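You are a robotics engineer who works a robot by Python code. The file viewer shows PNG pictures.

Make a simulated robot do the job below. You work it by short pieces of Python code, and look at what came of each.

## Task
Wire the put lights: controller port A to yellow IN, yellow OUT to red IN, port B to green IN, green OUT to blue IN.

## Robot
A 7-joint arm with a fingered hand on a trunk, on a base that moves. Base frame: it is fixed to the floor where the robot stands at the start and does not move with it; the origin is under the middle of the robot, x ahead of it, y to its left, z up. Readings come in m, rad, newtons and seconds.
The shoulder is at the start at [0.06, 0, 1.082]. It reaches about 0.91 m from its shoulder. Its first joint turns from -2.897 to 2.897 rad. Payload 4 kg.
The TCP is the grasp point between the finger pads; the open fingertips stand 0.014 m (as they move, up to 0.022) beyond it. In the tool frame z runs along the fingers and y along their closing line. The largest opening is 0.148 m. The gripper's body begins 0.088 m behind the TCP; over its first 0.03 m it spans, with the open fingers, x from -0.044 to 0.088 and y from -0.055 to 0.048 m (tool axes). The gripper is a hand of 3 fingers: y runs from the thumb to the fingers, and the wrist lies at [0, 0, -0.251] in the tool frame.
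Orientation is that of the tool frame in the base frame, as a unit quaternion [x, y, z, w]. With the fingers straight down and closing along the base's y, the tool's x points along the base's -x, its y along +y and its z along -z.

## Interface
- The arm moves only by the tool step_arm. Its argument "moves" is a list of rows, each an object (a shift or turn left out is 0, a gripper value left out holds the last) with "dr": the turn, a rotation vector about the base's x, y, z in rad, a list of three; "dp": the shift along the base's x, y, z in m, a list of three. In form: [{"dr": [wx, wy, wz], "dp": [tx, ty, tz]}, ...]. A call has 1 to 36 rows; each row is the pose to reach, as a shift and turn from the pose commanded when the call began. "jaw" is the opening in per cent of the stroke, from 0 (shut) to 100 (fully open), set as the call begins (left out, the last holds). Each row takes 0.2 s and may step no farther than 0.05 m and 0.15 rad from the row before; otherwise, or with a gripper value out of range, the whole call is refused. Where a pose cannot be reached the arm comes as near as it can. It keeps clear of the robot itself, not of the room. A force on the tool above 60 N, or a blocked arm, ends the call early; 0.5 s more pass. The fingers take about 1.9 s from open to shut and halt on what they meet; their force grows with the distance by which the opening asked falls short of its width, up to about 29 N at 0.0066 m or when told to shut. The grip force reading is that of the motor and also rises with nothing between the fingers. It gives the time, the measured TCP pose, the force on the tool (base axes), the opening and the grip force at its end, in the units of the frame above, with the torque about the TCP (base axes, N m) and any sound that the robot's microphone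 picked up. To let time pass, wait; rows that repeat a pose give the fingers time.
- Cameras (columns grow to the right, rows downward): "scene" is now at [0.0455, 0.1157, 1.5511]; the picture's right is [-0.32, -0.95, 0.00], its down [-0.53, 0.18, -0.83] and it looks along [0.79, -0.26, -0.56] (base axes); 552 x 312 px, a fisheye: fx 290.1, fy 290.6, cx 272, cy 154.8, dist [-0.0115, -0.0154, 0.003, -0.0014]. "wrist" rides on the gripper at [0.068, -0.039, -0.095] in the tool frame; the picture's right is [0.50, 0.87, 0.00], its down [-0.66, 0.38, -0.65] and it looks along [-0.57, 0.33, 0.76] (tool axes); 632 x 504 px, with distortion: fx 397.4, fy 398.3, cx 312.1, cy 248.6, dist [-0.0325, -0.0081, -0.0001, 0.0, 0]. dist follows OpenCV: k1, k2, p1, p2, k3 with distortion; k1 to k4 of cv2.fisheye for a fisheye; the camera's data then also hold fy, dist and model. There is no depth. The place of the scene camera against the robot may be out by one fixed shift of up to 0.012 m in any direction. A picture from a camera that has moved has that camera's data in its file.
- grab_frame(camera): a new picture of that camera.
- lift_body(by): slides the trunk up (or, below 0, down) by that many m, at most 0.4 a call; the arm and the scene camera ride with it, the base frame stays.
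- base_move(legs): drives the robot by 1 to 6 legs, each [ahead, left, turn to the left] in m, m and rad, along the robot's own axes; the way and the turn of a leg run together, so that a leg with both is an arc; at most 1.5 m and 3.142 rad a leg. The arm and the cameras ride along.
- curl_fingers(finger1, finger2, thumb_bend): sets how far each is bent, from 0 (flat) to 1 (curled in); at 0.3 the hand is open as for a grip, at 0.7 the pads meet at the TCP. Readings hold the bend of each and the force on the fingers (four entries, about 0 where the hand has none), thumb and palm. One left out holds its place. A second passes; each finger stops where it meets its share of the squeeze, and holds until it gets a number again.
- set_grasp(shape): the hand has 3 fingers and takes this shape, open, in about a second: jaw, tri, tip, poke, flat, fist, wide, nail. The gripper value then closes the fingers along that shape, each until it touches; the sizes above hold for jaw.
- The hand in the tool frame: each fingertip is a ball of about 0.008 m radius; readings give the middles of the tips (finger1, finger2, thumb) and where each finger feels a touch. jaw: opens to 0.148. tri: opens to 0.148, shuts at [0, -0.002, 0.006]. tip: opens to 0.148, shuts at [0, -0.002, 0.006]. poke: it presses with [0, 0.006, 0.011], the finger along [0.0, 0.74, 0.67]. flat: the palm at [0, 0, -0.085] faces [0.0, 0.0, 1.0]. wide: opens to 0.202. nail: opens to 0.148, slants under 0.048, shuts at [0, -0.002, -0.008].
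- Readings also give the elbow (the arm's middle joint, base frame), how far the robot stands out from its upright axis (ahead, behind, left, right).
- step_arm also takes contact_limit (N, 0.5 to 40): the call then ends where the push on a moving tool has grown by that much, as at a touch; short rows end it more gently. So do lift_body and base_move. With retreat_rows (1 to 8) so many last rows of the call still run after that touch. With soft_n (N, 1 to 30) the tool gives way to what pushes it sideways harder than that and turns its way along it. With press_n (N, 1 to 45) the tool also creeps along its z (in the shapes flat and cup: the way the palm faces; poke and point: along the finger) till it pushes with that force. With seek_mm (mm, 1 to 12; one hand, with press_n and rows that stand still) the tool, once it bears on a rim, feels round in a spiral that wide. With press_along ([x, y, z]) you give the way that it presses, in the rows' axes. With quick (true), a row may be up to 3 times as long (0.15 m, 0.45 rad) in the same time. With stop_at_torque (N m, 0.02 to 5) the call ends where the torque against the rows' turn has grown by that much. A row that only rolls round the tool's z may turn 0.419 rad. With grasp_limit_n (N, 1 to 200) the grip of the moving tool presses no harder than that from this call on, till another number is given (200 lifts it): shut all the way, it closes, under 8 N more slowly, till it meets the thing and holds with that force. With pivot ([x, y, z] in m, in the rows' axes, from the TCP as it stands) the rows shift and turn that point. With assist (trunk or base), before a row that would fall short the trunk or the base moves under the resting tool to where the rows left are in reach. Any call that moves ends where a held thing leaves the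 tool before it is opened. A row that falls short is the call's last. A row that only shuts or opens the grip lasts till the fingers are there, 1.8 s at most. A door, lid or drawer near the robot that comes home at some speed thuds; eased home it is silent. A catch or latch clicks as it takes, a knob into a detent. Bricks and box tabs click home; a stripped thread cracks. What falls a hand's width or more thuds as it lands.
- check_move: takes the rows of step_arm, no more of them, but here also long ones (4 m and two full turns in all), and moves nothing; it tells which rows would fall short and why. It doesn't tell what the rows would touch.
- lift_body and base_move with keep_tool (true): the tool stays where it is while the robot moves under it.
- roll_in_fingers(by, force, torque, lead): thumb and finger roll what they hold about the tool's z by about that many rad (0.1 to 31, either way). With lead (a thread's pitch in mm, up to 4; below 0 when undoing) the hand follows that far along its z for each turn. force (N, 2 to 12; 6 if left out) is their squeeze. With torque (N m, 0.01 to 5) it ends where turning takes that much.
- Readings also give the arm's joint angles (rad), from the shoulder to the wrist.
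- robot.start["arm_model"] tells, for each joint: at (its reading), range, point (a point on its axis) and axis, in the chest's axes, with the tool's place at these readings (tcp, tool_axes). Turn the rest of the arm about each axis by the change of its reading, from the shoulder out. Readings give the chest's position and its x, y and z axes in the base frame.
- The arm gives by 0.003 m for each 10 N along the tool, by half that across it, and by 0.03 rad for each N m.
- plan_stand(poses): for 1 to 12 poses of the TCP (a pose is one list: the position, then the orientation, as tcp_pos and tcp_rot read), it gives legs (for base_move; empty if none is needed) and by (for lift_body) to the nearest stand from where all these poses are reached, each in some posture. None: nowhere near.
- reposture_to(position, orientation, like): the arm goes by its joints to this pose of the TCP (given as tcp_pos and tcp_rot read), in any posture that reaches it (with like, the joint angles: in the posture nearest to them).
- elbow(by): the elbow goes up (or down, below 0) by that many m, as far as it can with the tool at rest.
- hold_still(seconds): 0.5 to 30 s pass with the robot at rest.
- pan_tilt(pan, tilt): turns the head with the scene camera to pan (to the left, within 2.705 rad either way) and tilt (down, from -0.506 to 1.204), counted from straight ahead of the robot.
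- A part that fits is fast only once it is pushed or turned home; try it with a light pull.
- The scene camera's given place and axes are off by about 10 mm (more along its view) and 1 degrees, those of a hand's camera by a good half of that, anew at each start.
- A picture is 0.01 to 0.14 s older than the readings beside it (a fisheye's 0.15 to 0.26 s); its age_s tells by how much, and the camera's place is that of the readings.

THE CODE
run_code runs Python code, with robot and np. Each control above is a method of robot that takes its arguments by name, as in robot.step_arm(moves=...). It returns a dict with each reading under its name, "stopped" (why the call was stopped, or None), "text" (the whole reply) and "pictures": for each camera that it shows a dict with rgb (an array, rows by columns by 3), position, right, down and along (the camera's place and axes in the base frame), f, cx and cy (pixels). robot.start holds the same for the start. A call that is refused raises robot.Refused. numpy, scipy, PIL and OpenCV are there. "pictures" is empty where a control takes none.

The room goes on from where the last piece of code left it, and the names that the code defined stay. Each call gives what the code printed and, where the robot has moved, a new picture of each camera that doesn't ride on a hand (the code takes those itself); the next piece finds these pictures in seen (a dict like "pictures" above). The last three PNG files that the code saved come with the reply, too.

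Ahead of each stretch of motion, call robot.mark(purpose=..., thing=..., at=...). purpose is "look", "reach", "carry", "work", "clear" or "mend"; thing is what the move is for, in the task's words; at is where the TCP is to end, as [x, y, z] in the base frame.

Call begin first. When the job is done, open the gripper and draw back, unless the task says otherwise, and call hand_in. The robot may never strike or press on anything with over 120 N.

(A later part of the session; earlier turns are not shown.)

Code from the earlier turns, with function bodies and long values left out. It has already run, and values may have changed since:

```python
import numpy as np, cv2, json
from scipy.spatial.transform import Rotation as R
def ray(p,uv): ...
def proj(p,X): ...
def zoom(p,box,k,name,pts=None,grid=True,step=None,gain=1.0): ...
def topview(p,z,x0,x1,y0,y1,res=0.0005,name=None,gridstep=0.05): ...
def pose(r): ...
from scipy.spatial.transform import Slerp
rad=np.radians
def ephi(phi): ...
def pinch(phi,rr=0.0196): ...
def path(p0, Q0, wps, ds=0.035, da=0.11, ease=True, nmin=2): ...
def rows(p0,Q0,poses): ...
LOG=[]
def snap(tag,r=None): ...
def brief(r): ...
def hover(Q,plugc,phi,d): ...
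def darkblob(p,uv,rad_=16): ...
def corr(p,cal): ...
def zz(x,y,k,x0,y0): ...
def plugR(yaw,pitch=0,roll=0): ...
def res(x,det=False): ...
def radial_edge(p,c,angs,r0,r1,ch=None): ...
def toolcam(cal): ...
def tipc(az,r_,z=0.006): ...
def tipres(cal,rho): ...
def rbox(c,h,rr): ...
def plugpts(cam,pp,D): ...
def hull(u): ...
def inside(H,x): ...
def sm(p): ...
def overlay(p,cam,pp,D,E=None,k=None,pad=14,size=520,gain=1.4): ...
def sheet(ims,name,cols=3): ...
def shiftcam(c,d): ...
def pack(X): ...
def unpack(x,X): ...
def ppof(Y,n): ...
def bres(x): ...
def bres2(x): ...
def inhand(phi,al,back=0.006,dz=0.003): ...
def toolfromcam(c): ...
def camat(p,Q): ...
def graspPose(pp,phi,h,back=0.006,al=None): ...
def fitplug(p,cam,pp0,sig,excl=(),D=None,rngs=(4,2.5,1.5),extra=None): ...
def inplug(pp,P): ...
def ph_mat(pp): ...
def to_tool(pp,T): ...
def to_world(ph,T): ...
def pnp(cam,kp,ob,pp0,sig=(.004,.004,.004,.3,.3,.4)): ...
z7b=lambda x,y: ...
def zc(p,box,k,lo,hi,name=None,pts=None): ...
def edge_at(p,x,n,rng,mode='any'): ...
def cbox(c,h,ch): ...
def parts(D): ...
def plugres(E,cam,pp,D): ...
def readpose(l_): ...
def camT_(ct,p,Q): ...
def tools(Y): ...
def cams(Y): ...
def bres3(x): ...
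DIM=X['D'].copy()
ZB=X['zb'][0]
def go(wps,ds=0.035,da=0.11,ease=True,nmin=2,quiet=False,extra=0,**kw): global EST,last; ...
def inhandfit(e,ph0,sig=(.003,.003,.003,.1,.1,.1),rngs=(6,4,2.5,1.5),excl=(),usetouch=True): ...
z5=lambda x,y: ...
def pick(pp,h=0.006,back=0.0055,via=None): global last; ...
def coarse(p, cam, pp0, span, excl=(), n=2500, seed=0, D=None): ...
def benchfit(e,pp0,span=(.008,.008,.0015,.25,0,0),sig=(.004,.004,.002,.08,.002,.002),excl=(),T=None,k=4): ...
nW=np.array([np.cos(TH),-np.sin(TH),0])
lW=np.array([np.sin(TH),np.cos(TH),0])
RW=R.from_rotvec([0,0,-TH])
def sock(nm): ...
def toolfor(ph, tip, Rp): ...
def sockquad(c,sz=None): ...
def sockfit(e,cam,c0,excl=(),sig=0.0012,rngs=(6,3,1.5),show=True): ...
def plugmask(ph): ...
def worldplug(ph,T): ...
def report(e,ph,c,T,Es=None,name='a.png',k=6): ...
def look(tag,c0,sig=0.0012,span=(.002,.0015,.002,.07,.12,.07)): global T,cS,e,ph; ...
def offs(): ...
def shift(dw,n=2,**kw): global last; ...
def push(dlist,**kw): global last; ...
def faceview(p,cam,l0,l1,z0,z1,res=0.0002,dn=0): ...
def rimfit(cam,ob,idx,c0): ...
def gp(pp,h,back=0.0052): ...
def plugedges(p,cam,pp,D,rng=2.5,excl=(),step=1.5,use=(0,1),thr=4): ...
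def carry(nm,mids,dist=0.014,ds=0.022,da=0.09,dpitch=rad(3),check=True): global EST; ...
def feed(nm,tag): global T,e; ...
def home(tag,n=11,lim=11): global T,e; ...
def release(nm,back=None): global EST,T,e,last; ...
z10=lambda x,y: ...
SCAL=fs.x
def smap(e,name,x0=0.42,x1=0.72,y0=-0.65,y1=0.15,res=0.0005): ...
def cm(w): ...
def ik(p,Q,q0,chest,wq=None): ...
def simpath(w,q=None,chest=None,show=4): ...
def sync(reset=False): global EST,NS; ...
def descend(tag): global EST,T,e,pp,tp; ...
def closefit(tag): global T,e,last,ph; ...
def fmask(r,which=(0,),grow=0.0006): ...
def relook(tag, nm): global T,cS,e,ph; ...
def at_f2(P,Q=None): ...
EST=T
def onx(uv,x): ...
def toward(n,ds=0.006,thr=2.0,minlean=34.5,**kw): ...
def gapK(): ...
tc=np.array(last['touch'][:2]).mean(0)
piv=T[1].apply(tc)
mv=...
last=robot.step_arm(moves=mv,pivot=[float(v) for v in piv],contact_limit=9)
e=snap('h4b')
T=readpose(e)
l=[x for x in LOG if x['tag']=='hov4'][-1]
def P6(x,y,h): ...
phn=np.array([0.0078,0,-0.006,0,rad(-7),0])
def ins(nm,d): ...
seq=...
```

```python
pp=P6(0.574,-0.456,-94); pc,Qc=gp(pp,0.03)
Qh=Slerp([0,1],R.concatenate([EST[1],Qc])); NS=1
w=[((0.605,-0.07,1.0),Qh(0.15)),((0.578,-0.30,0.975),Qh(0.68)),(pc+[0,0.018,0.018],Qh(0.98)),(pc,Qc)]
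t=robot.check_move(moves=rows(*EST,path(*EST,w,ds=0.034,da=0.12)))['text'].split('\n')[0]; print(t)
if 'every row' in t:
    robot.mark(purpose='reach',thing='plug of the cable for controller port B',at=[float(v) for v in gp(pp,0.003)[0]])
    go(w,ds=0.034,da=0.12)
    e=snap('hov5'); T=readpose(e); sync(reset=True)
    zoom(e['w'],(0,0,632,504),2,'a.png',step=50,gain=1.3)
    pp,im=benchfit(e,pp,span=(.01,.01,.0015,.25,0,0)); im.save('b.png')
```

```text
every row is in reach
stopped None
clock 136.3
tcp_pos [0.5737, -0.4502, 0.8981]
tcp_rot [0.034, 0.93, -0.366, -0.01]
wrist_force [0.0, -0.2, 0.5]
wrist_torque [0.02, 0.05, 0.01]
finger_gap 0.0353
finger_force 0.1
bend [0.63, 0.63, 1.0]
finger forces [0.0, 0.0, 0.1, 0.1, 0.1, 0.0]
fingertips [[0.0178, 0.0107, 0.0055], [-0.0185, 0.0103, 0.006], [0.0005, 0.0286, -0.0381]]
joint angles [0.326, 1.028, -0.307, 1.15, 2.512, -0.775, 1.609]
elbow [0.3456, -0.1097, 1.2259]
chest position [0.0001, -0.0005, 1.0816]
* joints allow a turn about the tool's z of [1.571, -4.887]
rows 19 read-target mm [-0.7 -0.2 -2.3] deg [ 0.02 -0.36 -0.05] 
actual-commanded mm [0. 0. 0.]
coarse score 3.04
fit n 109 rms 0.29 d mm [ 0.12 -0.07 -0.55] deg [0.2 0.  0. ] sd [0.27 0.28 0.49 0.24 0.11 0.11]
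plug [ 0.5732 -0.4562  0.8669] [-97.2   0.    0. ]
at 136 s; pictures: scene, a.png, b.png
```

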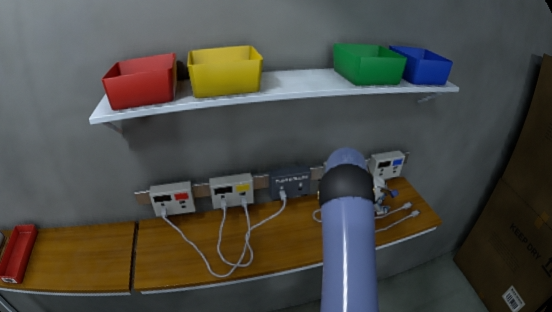

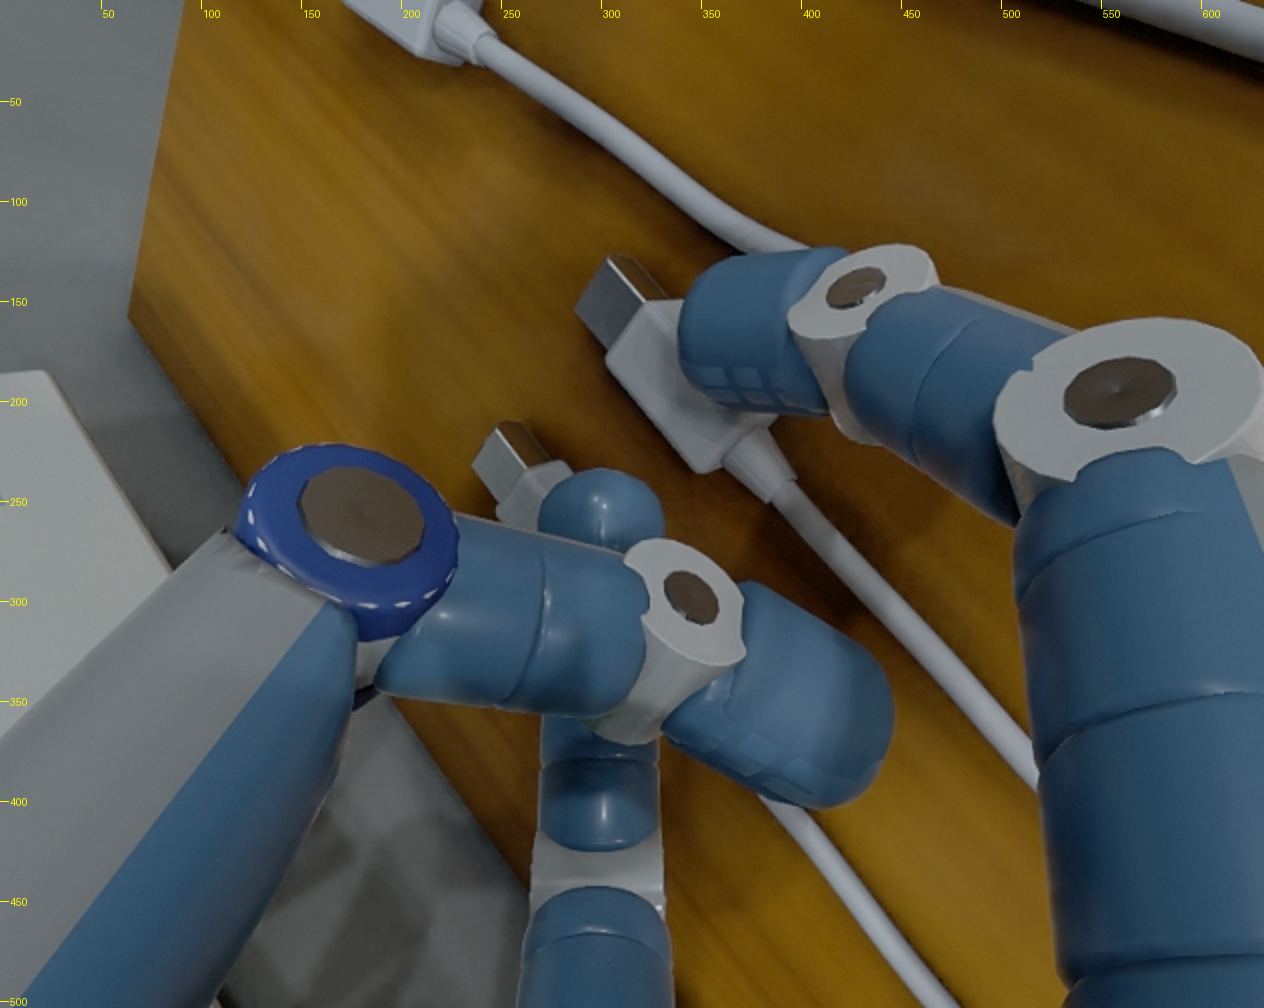

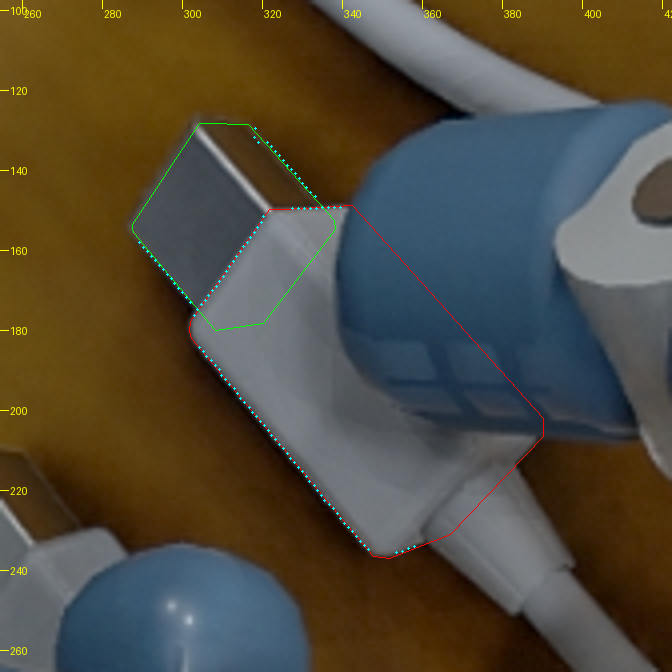

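```python
cam=camat(*T)
def onz(cam,uv,z):
    d=np.ravel(ray(cam,uv)); o=np.array(cam['position']); return o+d*(z-o[2])/d[2]
for uv in [(250,31),(300,65),(340,95),(370,116),(395,127)]:
    P_=onz(cam,uv,ZB+0.003); print(uv,np.round(P_,4),np.round(inplug(pp,P_[None])*1e3,1))
for uv in [(390,405),(420,445),(465,500)]:
    P_=onz(cam,uv,ZB+0.003); print(uv,np.round(P_,4),np.round(inplug(pp,P_[None])*1e3,1))
print('far nose top corners',onz(cam,(236,232),ZB+0.0105),onz(cam,(250,211),ZB+0.0105),'body top corners',onz(cam,(248,255),ZB+0.0128),onz(cam,(264,233),ZB+0.0128))
c2=dict(cam); c2['rgb']=e['w']['rgb']
topview(c2,ZB+0.004,0.50,0.68,-0.58,-0.38,res=0.0002,name='a.png')
```

```text
(250, 31) [ 0.5521 -0.5262  0.8629] [[ 72.1 -12.2  -4. ]]
(300, 65) [ 0.5505 -0.4984  0.8629] [[ 44.7 -17.2  -4. ]]
(340, 95) [ 0.5501 -0.4783  0.8629] [[ 24.8 -20.2  -4. ]]
(370, 116) [ 0.5494 -0.4647  0.8629] [[ 11.4 -22.6  -4. ]]
(395, 127) [ 0.5473 -0.4554  0.8629] [[  2.4 -25.8  -4. ]]
(390, 405) [ 0.6275 -0.3961  0.8629] [[-66.5  46.3  -4. ]]
(420, 445) [ 0.63   -0.3789  0.8629] [[-83.8  46.6  -4. ]]
(465, 500) [ 0.6319 -0.3557  0.8629] [[-107.    45.6   -4. ]]
far nose top corners [ 0.6189 -0.4871  0.8704] [ 0.6058 -0.4853  0.8704] body top corners [ 0.6205 -0.4752  0.8727] [ 0.6065 -0.4734  0.8727]
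at 136 s; pictures: a.png
```

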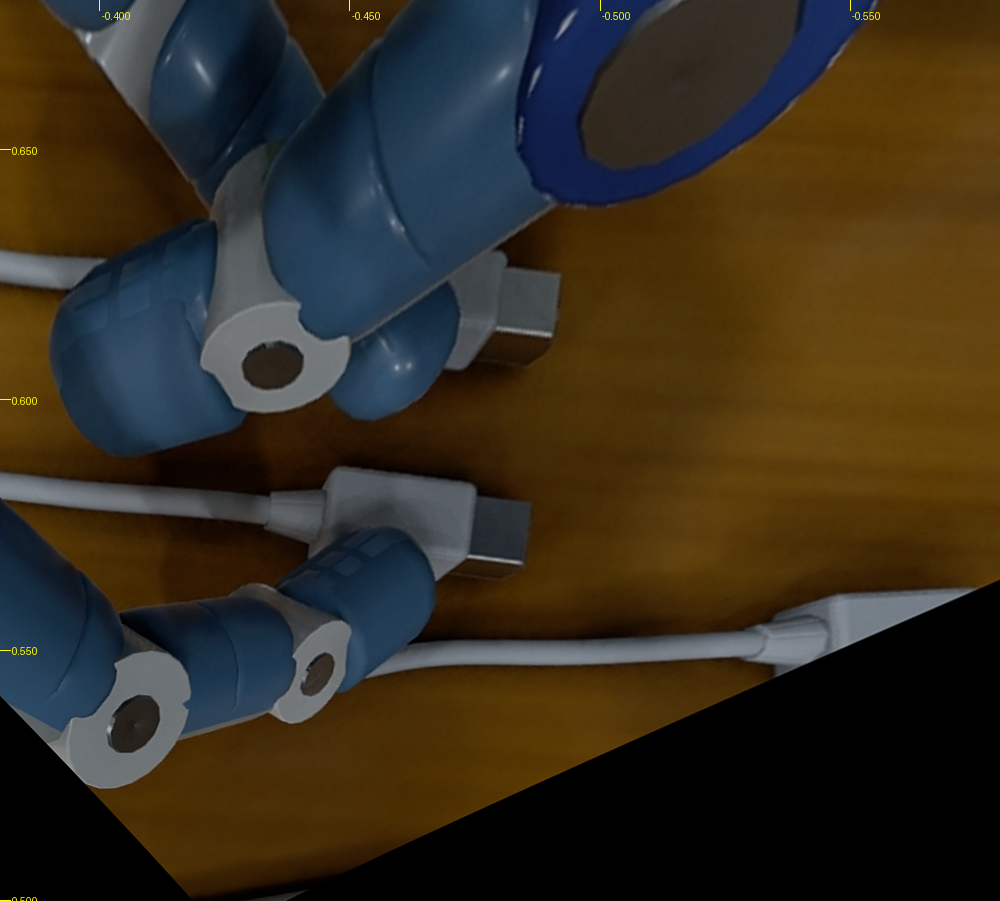

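```python
robot.mark(purpose='reach',thing='plug of the cable for controller port B',at=[float(v) for v in gp(pp,0.003)[0]])
ok=descend('down5'); print(ok,last['joint angles'])
if ok: closefit('grip5')
```

```text
rows 9 read-target mm [-0.2  0.3  8.3] deg [-0.04  0.08 -0.08] stopped in row 9: the force on the tool changed by as much as was aske
[-0.4, -0.3, 6.3] [3.4, 3.6, 0.0, 0.0, 0.1, 0.0]
coarse score 3.56
fit n 141 rms 0.39 d mm [ 0.52 -0.23 -0.81] deg [ 0.7 -0.   0. ] sd [0.15 0.16 0.25 0.21 0.12 0.12]
plug [ 0.5735 -0.4563  0.8665] [-96.4  -0.    0. ]
tips [[-9.0, -16.9, 2.8], [-9.5, 17.3, 2.5], [-52.3, -0.0, 23.9]]
True [0.374, 1.086, -0.222, 1.07, 2.443, -0.859, 1.677]
[-0.8, 0.9, 0.4] [5.3, 5.3, 0.0, 0.0, 0.0, 0.1]
[0.7, 0.6, 0.2] [10.9, 10.9, 0.1, 0.1, 0.1, 0.0]
coarse score 2.88
fit n 121 rms 0.44 d mm [ 0.42  0.83 -0.48] deg [-1.6  0.4 -0.2] sd [0.2  0.23 0.31 0.72 1.08 1.24]
in hand mm [11.2  0.3 -6.4] yaw pitch roll [ 0.9 -5.9 -2.3]
touch in plug [[-8.2, -7.0, 4.4], [-8.0, 7.7, 3.1]]
tips in plug [[-8.6, -12.5, 4.5], [-8.8, 13.0, 3.1], [-58.2, 0.1, 23.1]]
at 141 s; pictures: scene, b.png, a.png
```

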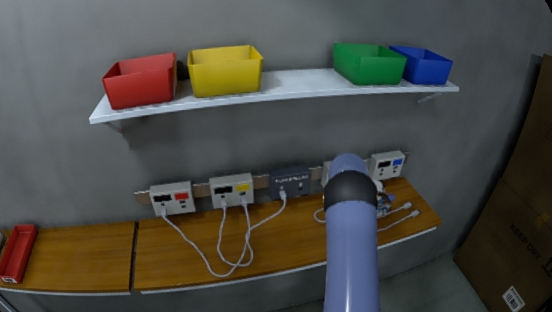

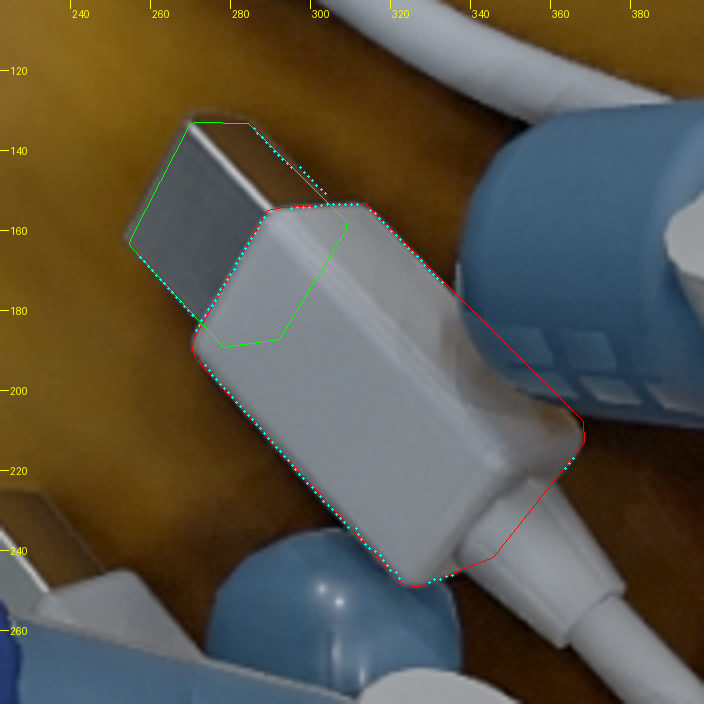

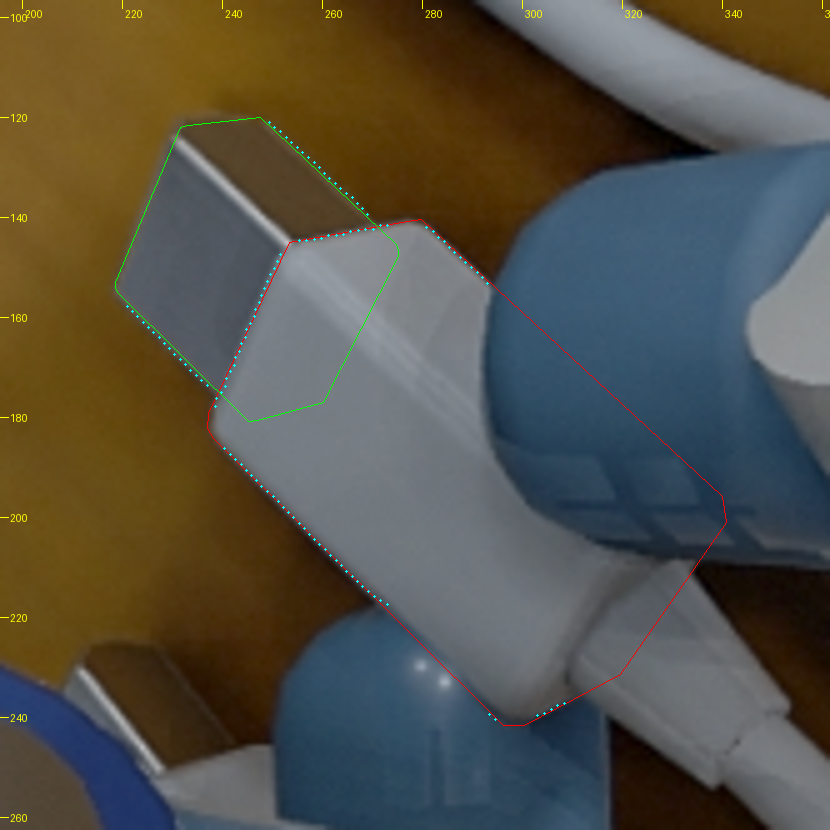

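```python
EST=T;NS=1; p0=T[0].copy()
ok=carry('B',lambda pt:[(p0+[0,0.003,0.03],0.02),((0.574,-0.39,0.948),0.3),((0.585,-0.25,0.958),0.8),(pt-nW*0.022+[0,-0.004,0.002],1.0)],ds=0.027,da=0.1,dpitch=rad(2))
if ok:
    print(last['stopped'])
    e=snap('c5'); zoom(e['w'],(0,0,632,504),2,'c.png',step=50,gain=1.3)
    look('l5',sock('B'),span=(.003,.002,.003,.12,.2,.12)); sync()
```

```text
every row is in reach
rows 23 read-target mm [-1.3 -0.9  0.7] deg [ 0.23 -0.05  0.2 ] 
[0.1, 0.3, -0.1] [10.9, 10.8, 0.0, 0.0, 0.0, 0.0] [1.011, 0.693, 0.831, 1.791, 2.332, -0.337, 0.335]
None
coarse score 2.69
fit n 125 rms 0.36 d mm [ 0.28 -0.07 -0.27] deg [1.8 2.3 4.1] sd [0.17 0.19 0.26 0.62 1.   1.22]
in hand mm [11.4  0.4 -6.1] yaw pitch roll [ 2.3 -8.3 -3. ]
touch in plug [[-9.1, -7.3, 3.7], [-9.2, 7.4, 3.3]]
tips in plug [[-8.9, -12.4, 4.5], [-8.6, 13.1, 3.2], [-57.4, 1.1, 25.3]]
socket n [16 32 16 33] rms 0.15 shift n,l,z mm [-0.26 -0.1  -0.34] size [13.05  8.9 ]
tip-socket n,l,z mm [-13.88  -0.62   4.16] yaw pitch roll [ 1.5 -0.5 -0.3]
actual-commanded mm [-0.2 -0.4  0.8]
at 146 s; pictures: scene, c.png, b.png, a.png
```

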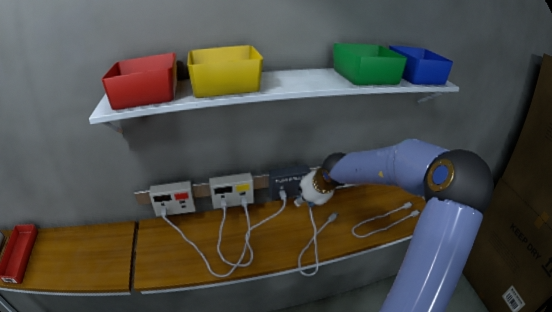

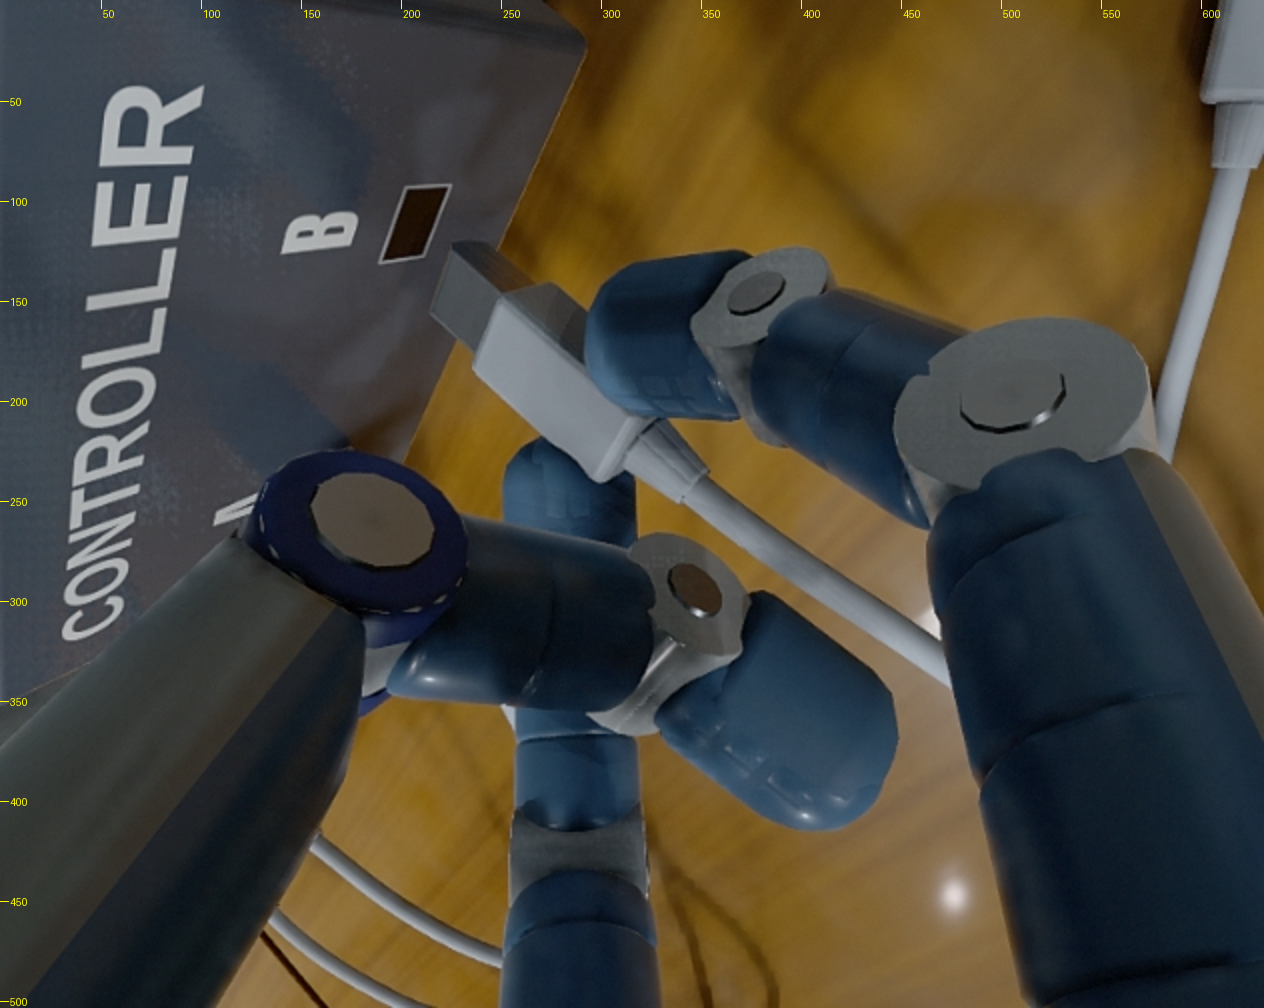

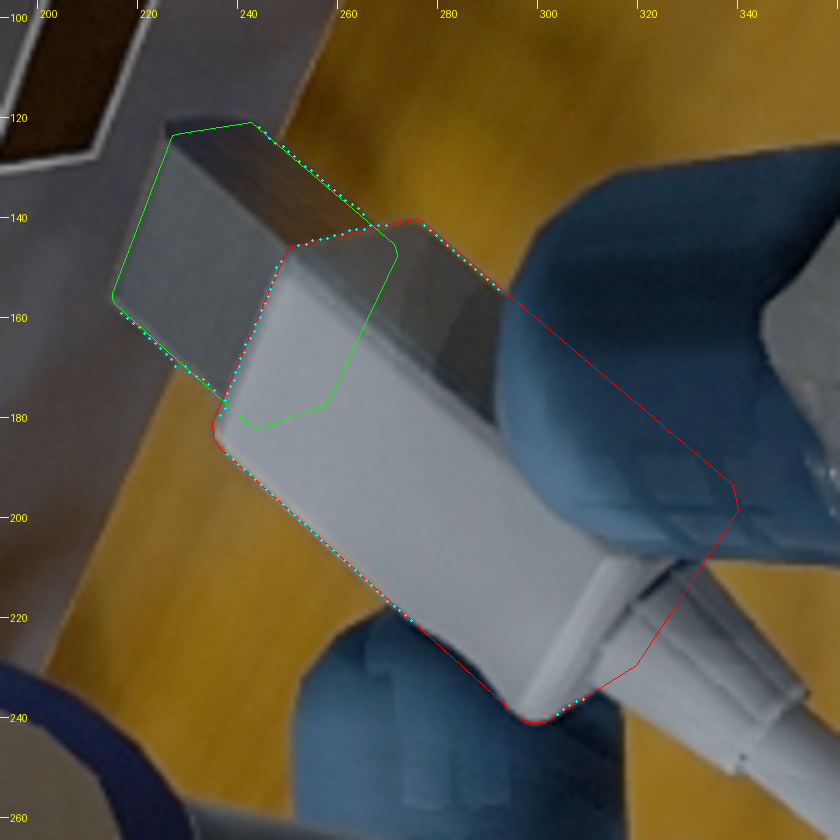

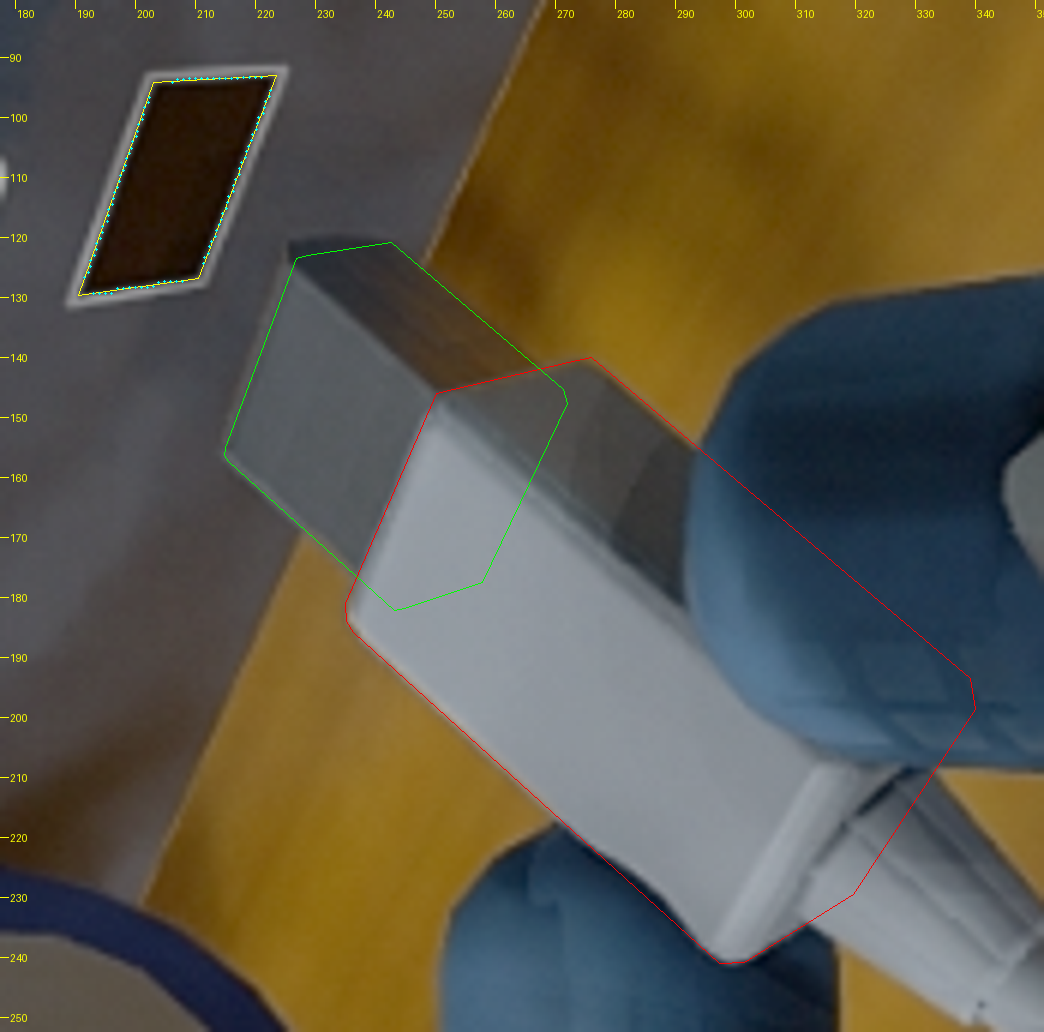

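```python
toward(-0.005); relook('m5','B'); gapK(); smap(e,'c.png',x0=0.38,x1=0.72,y0=-0.65,y1=-0.05,res=0.0005)
```

```text
lean 34.70036629139836 resid 0.0 turn 1.594004602986032
rows 2 read-target mm [ 1.3 -0.7 -1. ] deg [0.26 0.13 0.13] 
fit n 121 rms 0.36 d mm [ 0.03  0.01 -0.02] deg [ 0.  -0.3  0. ] sd [0.11 0.11 0.15 0.27 0.47 0.43]
in hand mm [11.4  0.4 -6.1] yaw pitch roll [ 2.3 -8.6 -3. ]
touch in plug [[-7.4, -7.0, 4.2], [-8.3, 8.7, 3.2]]
tips in plug [[-8.9, -12.4, 4.5], [-8.6, 13.1, 3.3], [-57.3, 1.1, 25.6]]
socket n [12  8 16 34] rms 0.16 shift n,l,z mm [ 0.56 -0.92 -0.28] size [13.01  8.86]
tip-socket n,l,z mm [-4.42  0.04  0.92] yaw pitch roll [ 1.4 -0.7 -0.2]
knuckle centre gap mm 42.3
at 147 s; pictures: scene, b.png, a.png, c.png
```

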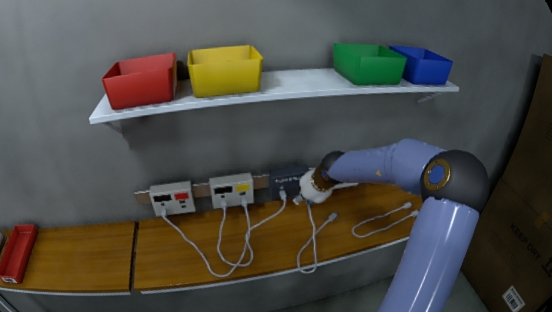

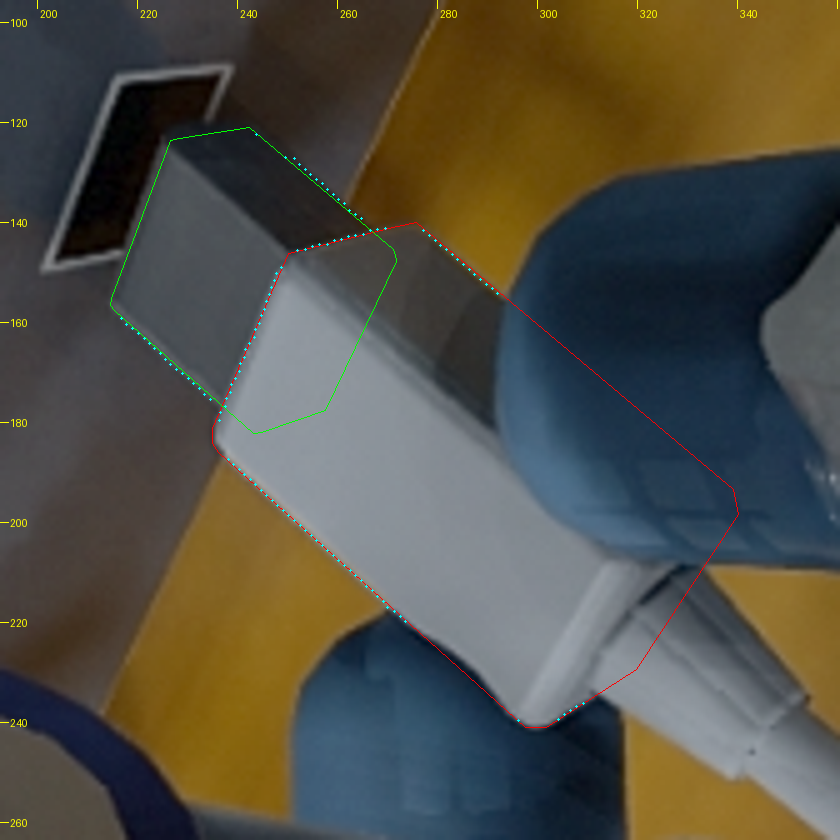

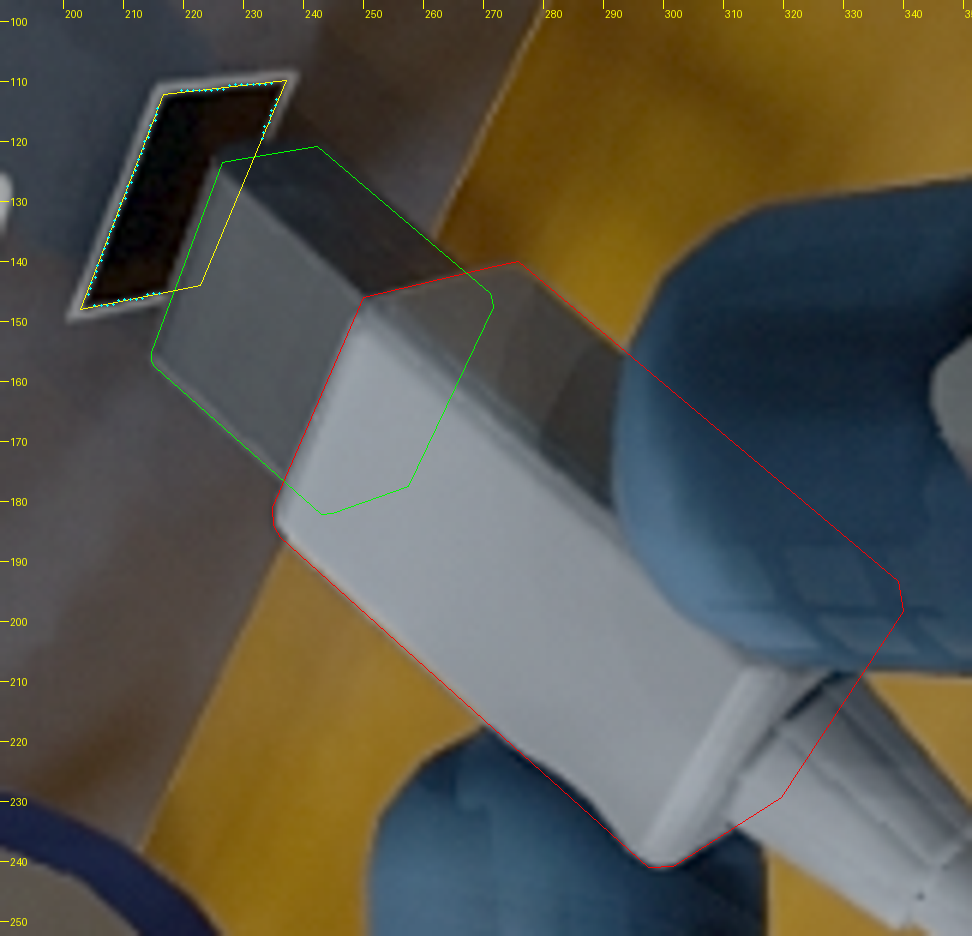

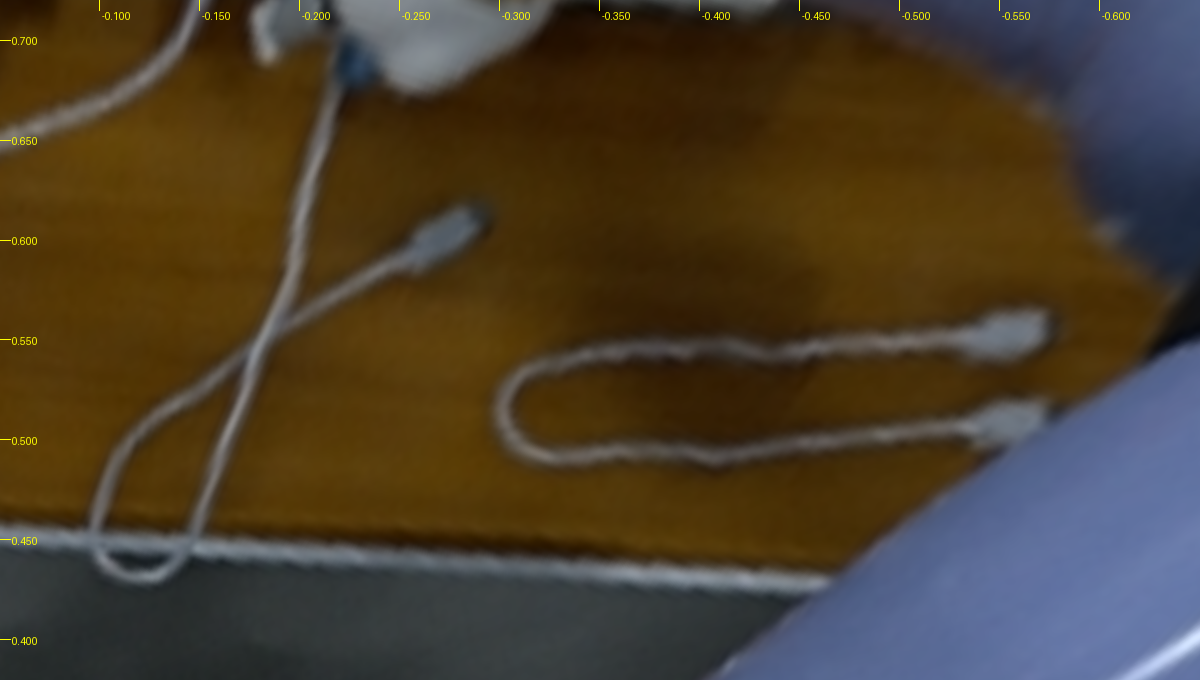

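```python
feed('B','f5'); gapK()
```

```text
correct [ 4.4185 -0.7417  0.6792]
F n,l,z [-2.6 -0.6  0.4] tq [-0.03 -0.    0.  ] fing [11.5, 11.3] None {}
advance [ 5.6105 -0.6811  0.6392] gap was 2.418484288075689 offset [ 1.2189 -0.7186  1.6777]
knuckle centre gap mm 36.8
at 148 s; pictures: scene, a.png
```

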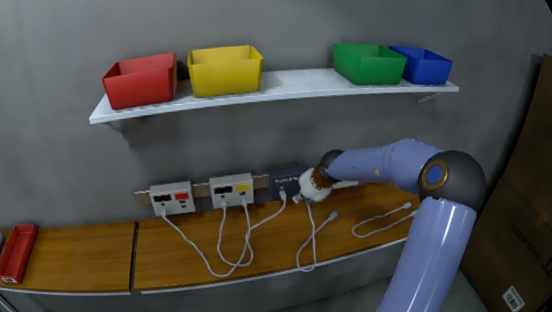

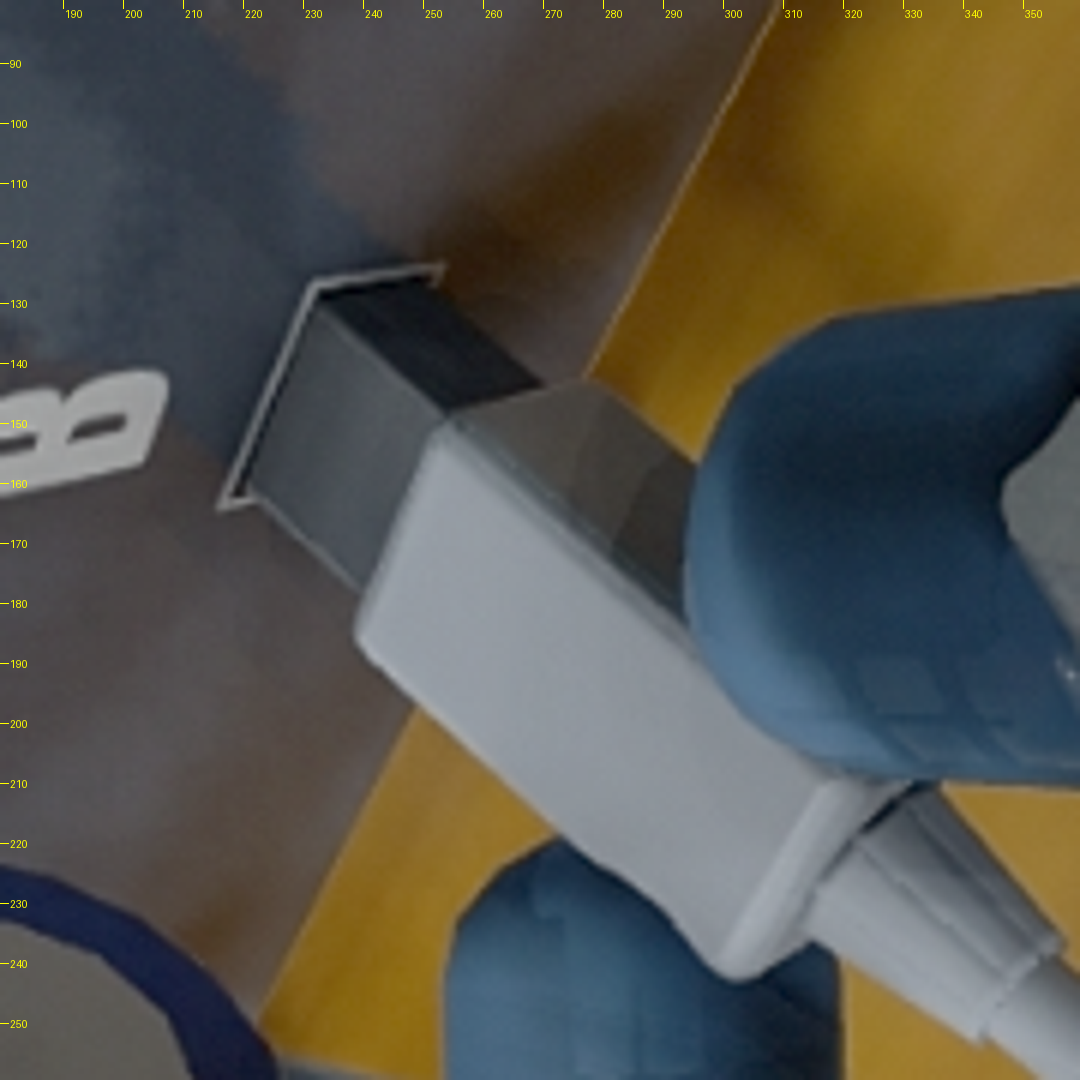

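```python
home('h5',n=12,lim=13); gapK()
```

```text
F n,l,z [-7.7  0.8  1.3] tq [ 0.04  0.02 -0.01] fing [10.5, 11.6] stopped in row 12: the force on the tool changed by as much as was asked; the commanded pose now lies on the row's line, as far along as the tool got {'heard': 'snap'}
[ 0.6614 -0.1852  0.9523] [10.5, 11.6, 0.0, 0.1, 0.1, 0.0]
knuckle centre gap mm 21.5
at 152 s; pictures: scene, a.png
```

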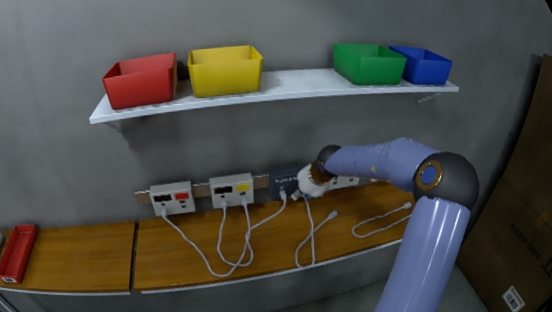

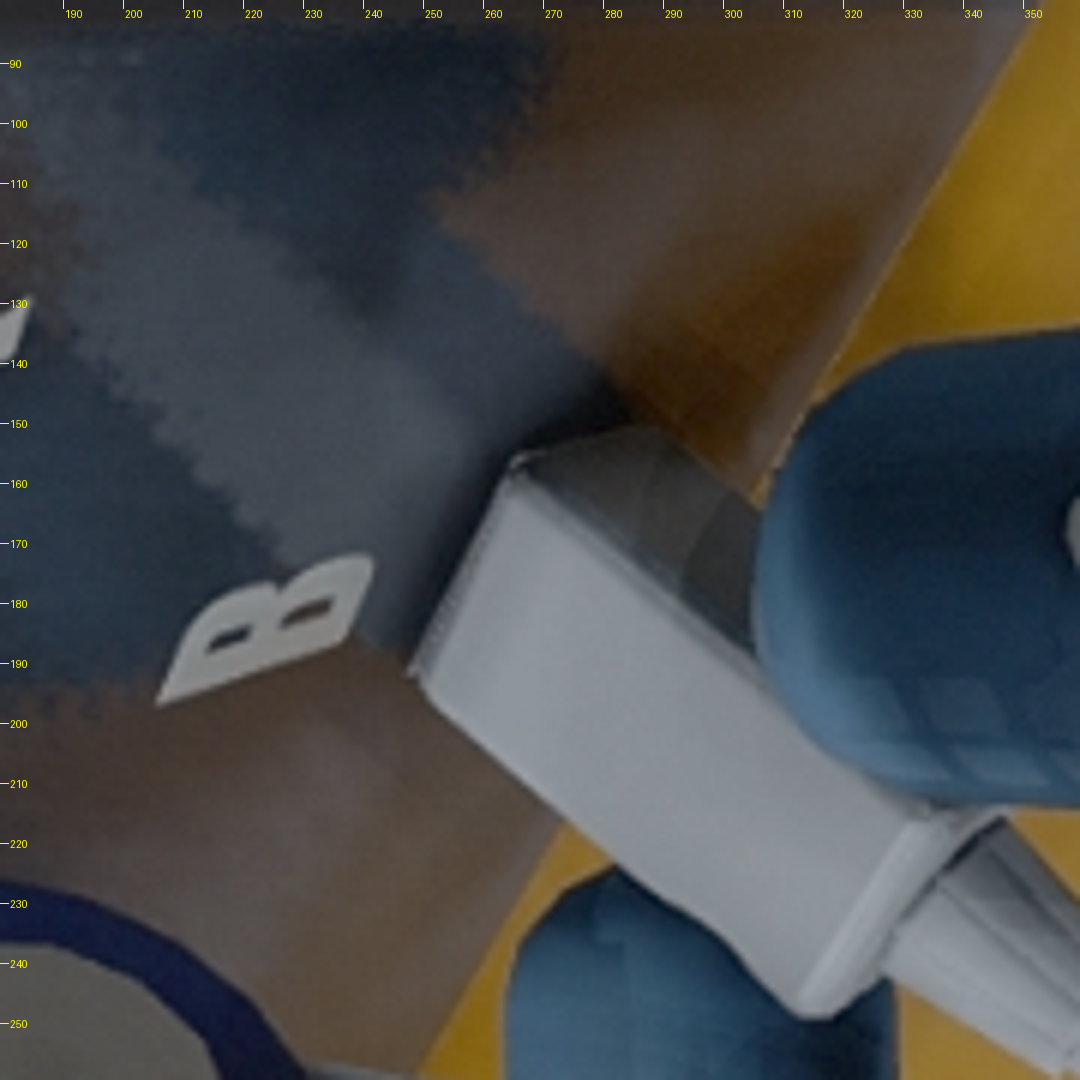

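```python
release('B'); print(T[0],last['joint angles'])
smap(e,'b.png',x0=0.40,x1=0.72,y0=-0.45,y1=-0.05,res=0.0004)
```

```text
F n,l,z [ 0.5  0.8 -0.3] tq [ 0.02 -0.02  0.  ] fing [10.1, 10.5] None {}
[0.0, 0.0, 0.1, 0.0, 0.1, 0.0] [-0.7, -0.1, -0.9]
rows 5 read-target mm [ 0.6  0.4 -2.1] deg [-0.07  0.07  0.04] 
[ 0.6231 -0.1821  0.9863] [1.093, 0.646, 0.934, 1.799, 2.381, -0.405, 0.295]
at 155 s; pictures: scene, a.png, b.png
```

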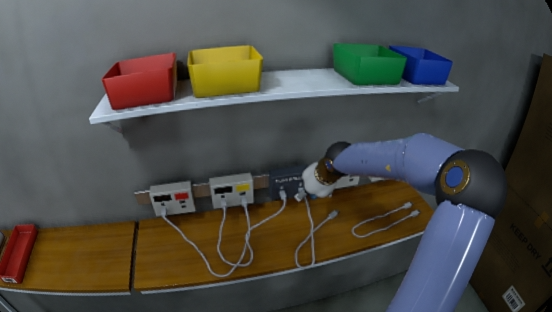

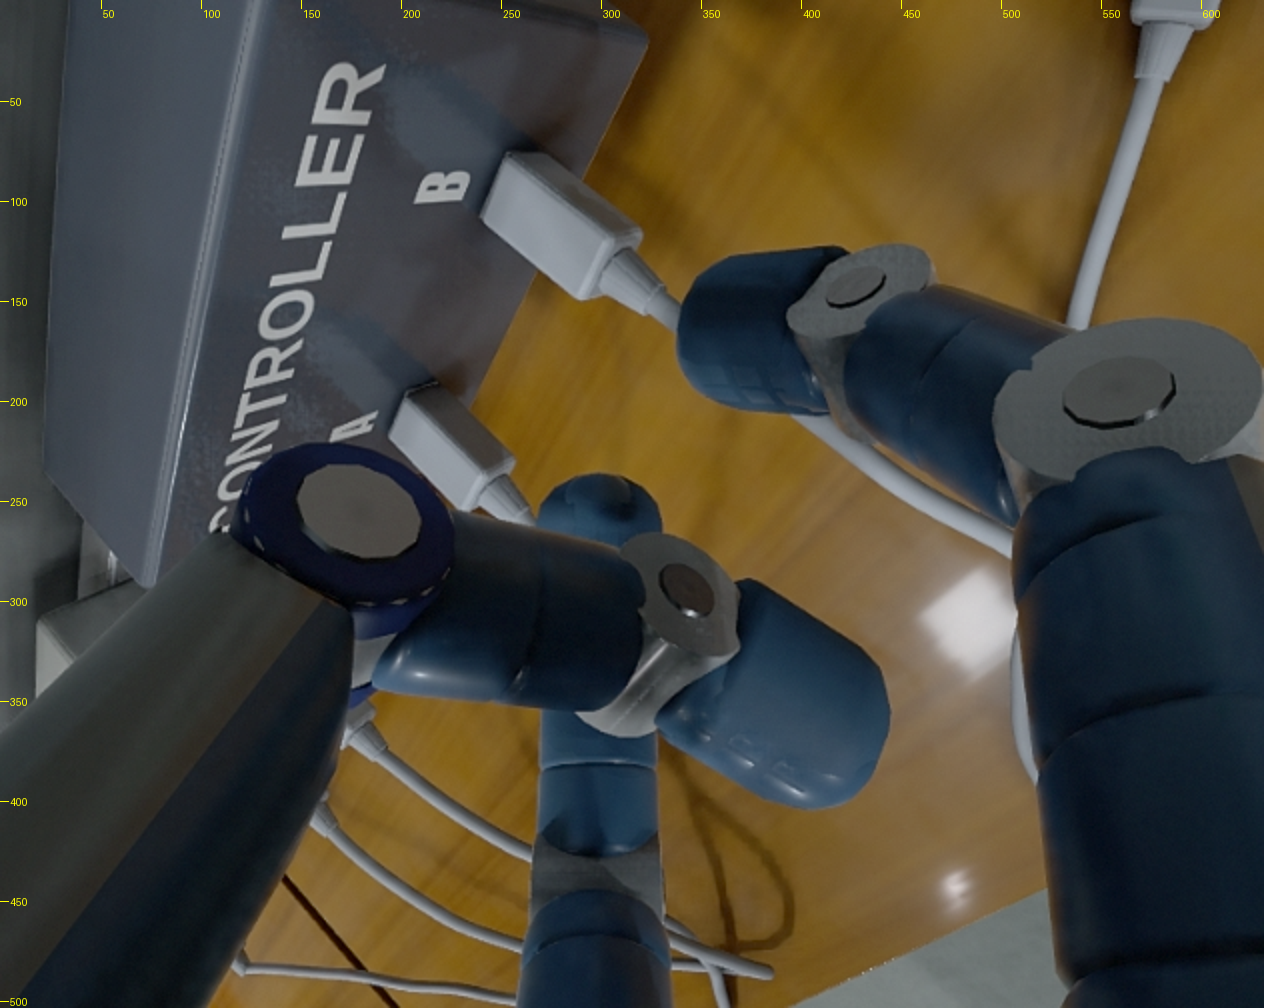

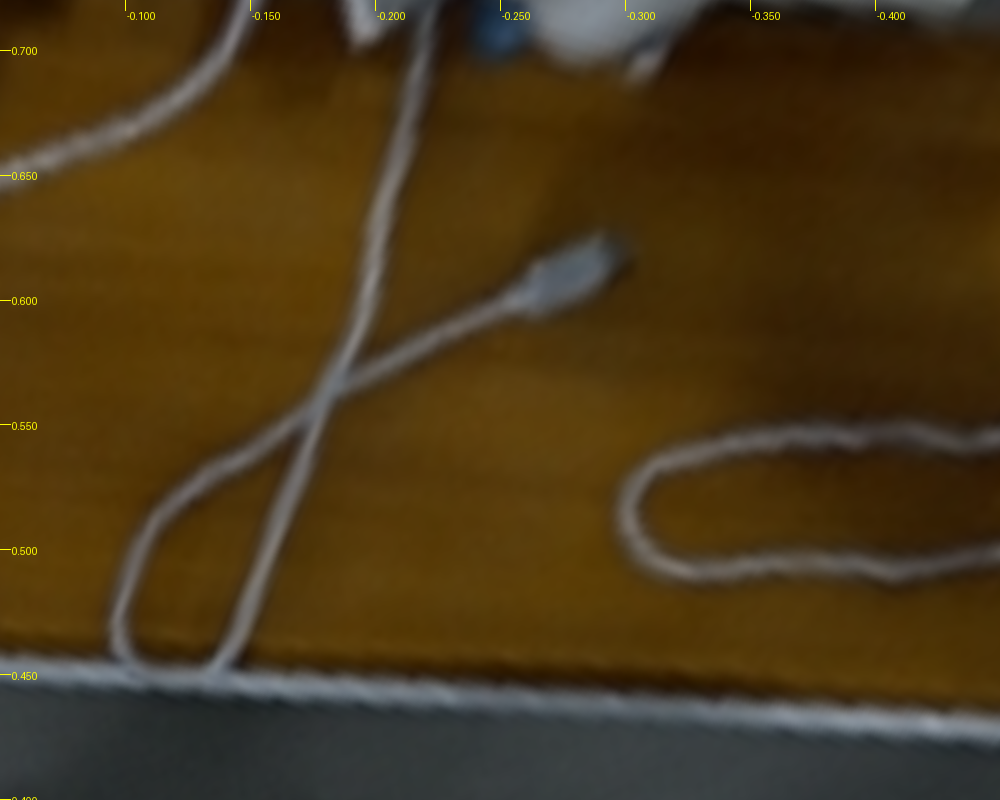

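```python
cam=camat(*T)
for uv,z in [((585,12),0.006),((576,38),0.006),((566,70),0.005),((552,110),0.004),((539,160),0.003)]:
    print(uv,np.round(onz(cam,uv,ZB+z),4))
sc=corr(e['s'],SCAL)
zoom(e['s'],(270,180,360,280),10,'a.png',step=10,gain=1.4)
# B cord: intersect wrist rays with the scene camera's curve
print(np.round(proj(sc,np.array([sock('B'),sock('B')-nW*0.04])),1))
for uv in [(325,152),(405,211),(450,243),(500,269)]:
    d=np.ravel(ray(cam,uv)); o=np.array(cam['position']); Ps=np.array([o+d*(z-o[2])/d[2] for z in (0.945,0.935,0.925,0.915,0.905,0.895,0.885)])
    print(uv); print(np.c_[np.round(Ps,3),np.round(proj(sc,Ps),1)])
```

```text
(585, 12) [ 0.6035 -0.2637  0.8659]
(576, 38) [ 0.6001 -0.2548  0.8659]
(566, 70) [ 0.5952 -0.2437  0.8649]
(552, 110) [ 0.5891 -0.2286  0.8639]
(539, 160) [ 0.5791 -0.209   0.8629]
[[299.8 188.5]
 [303.9 196.8]]
(325, 152)
[[  0.642  -0.184   0.945 304.7   195.7  ]
 [  0.646  -0.179   0.935 302.6   197.7  ]
 [  0.649  -0.175   0.925 300.5   199.5  ]
 [  0.653  -0.17    0.915 298.5   201.4  ]
 [  0.657  -0.166   0.905 296.5   203.2  ]
 [  0.661  -0.162   0.895 294.5   205.   ]
 [  0.665  -0.157   0.885 292.6   206.7  ]]
(405, 211)
[[  0.606  -0.185   0.945 309.6   203.5  ]
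 [  0.607  -0.18    0.935 307.8   206.   ]
 [  0.608  -0.176   0.925 306.    208.5  ]
 [  0.609  -0.172   0.915 304.2   210.9  ]
 [  0.61   -0.167   0.905 302.5   213.3  ]
 [  0.611  -0.163   0.895 300.8   215.7  ]
 [  0.612  -0.158   0.885 299.    218.   ]]
(450, 243)
[[  0.588  -0.186   0.945 312.4   207.5  ]
 [  0.587  -0.181   0.935 310.7   210.4  ]
 [  0.587  -0.177   0.925 309.1   213.2  ]
 [  0.586  -0.173   0.915 307.5   216.   ]
 [  0.586  -0.168   0.905 305.9   218.7  ]
 [  0.586  -0.164   0.895 304.3   221.4  ]
 [  0.585  -0.16    0.885 302.7   224.1  ]]
(500, 269)
[[  0.571  -0.189   0.945 315.8   211.2  ]
 [  0.569  -0.185   0.935 314.4   214.3  ]
 [  0.567  -0.181   0.925 313.    217.5  ]
 [  0.566  -0.177   0.915 311.6   220.5  ]
 [  0.564  -0.173   0.905 310.2   223.6  ]
 [  0.562  -0.169   0.895 308.8   226.6  ]
 [  0.56   -0.165   0.885 307.4   229.6  ]]
at 155 s; pictures: a.png
```

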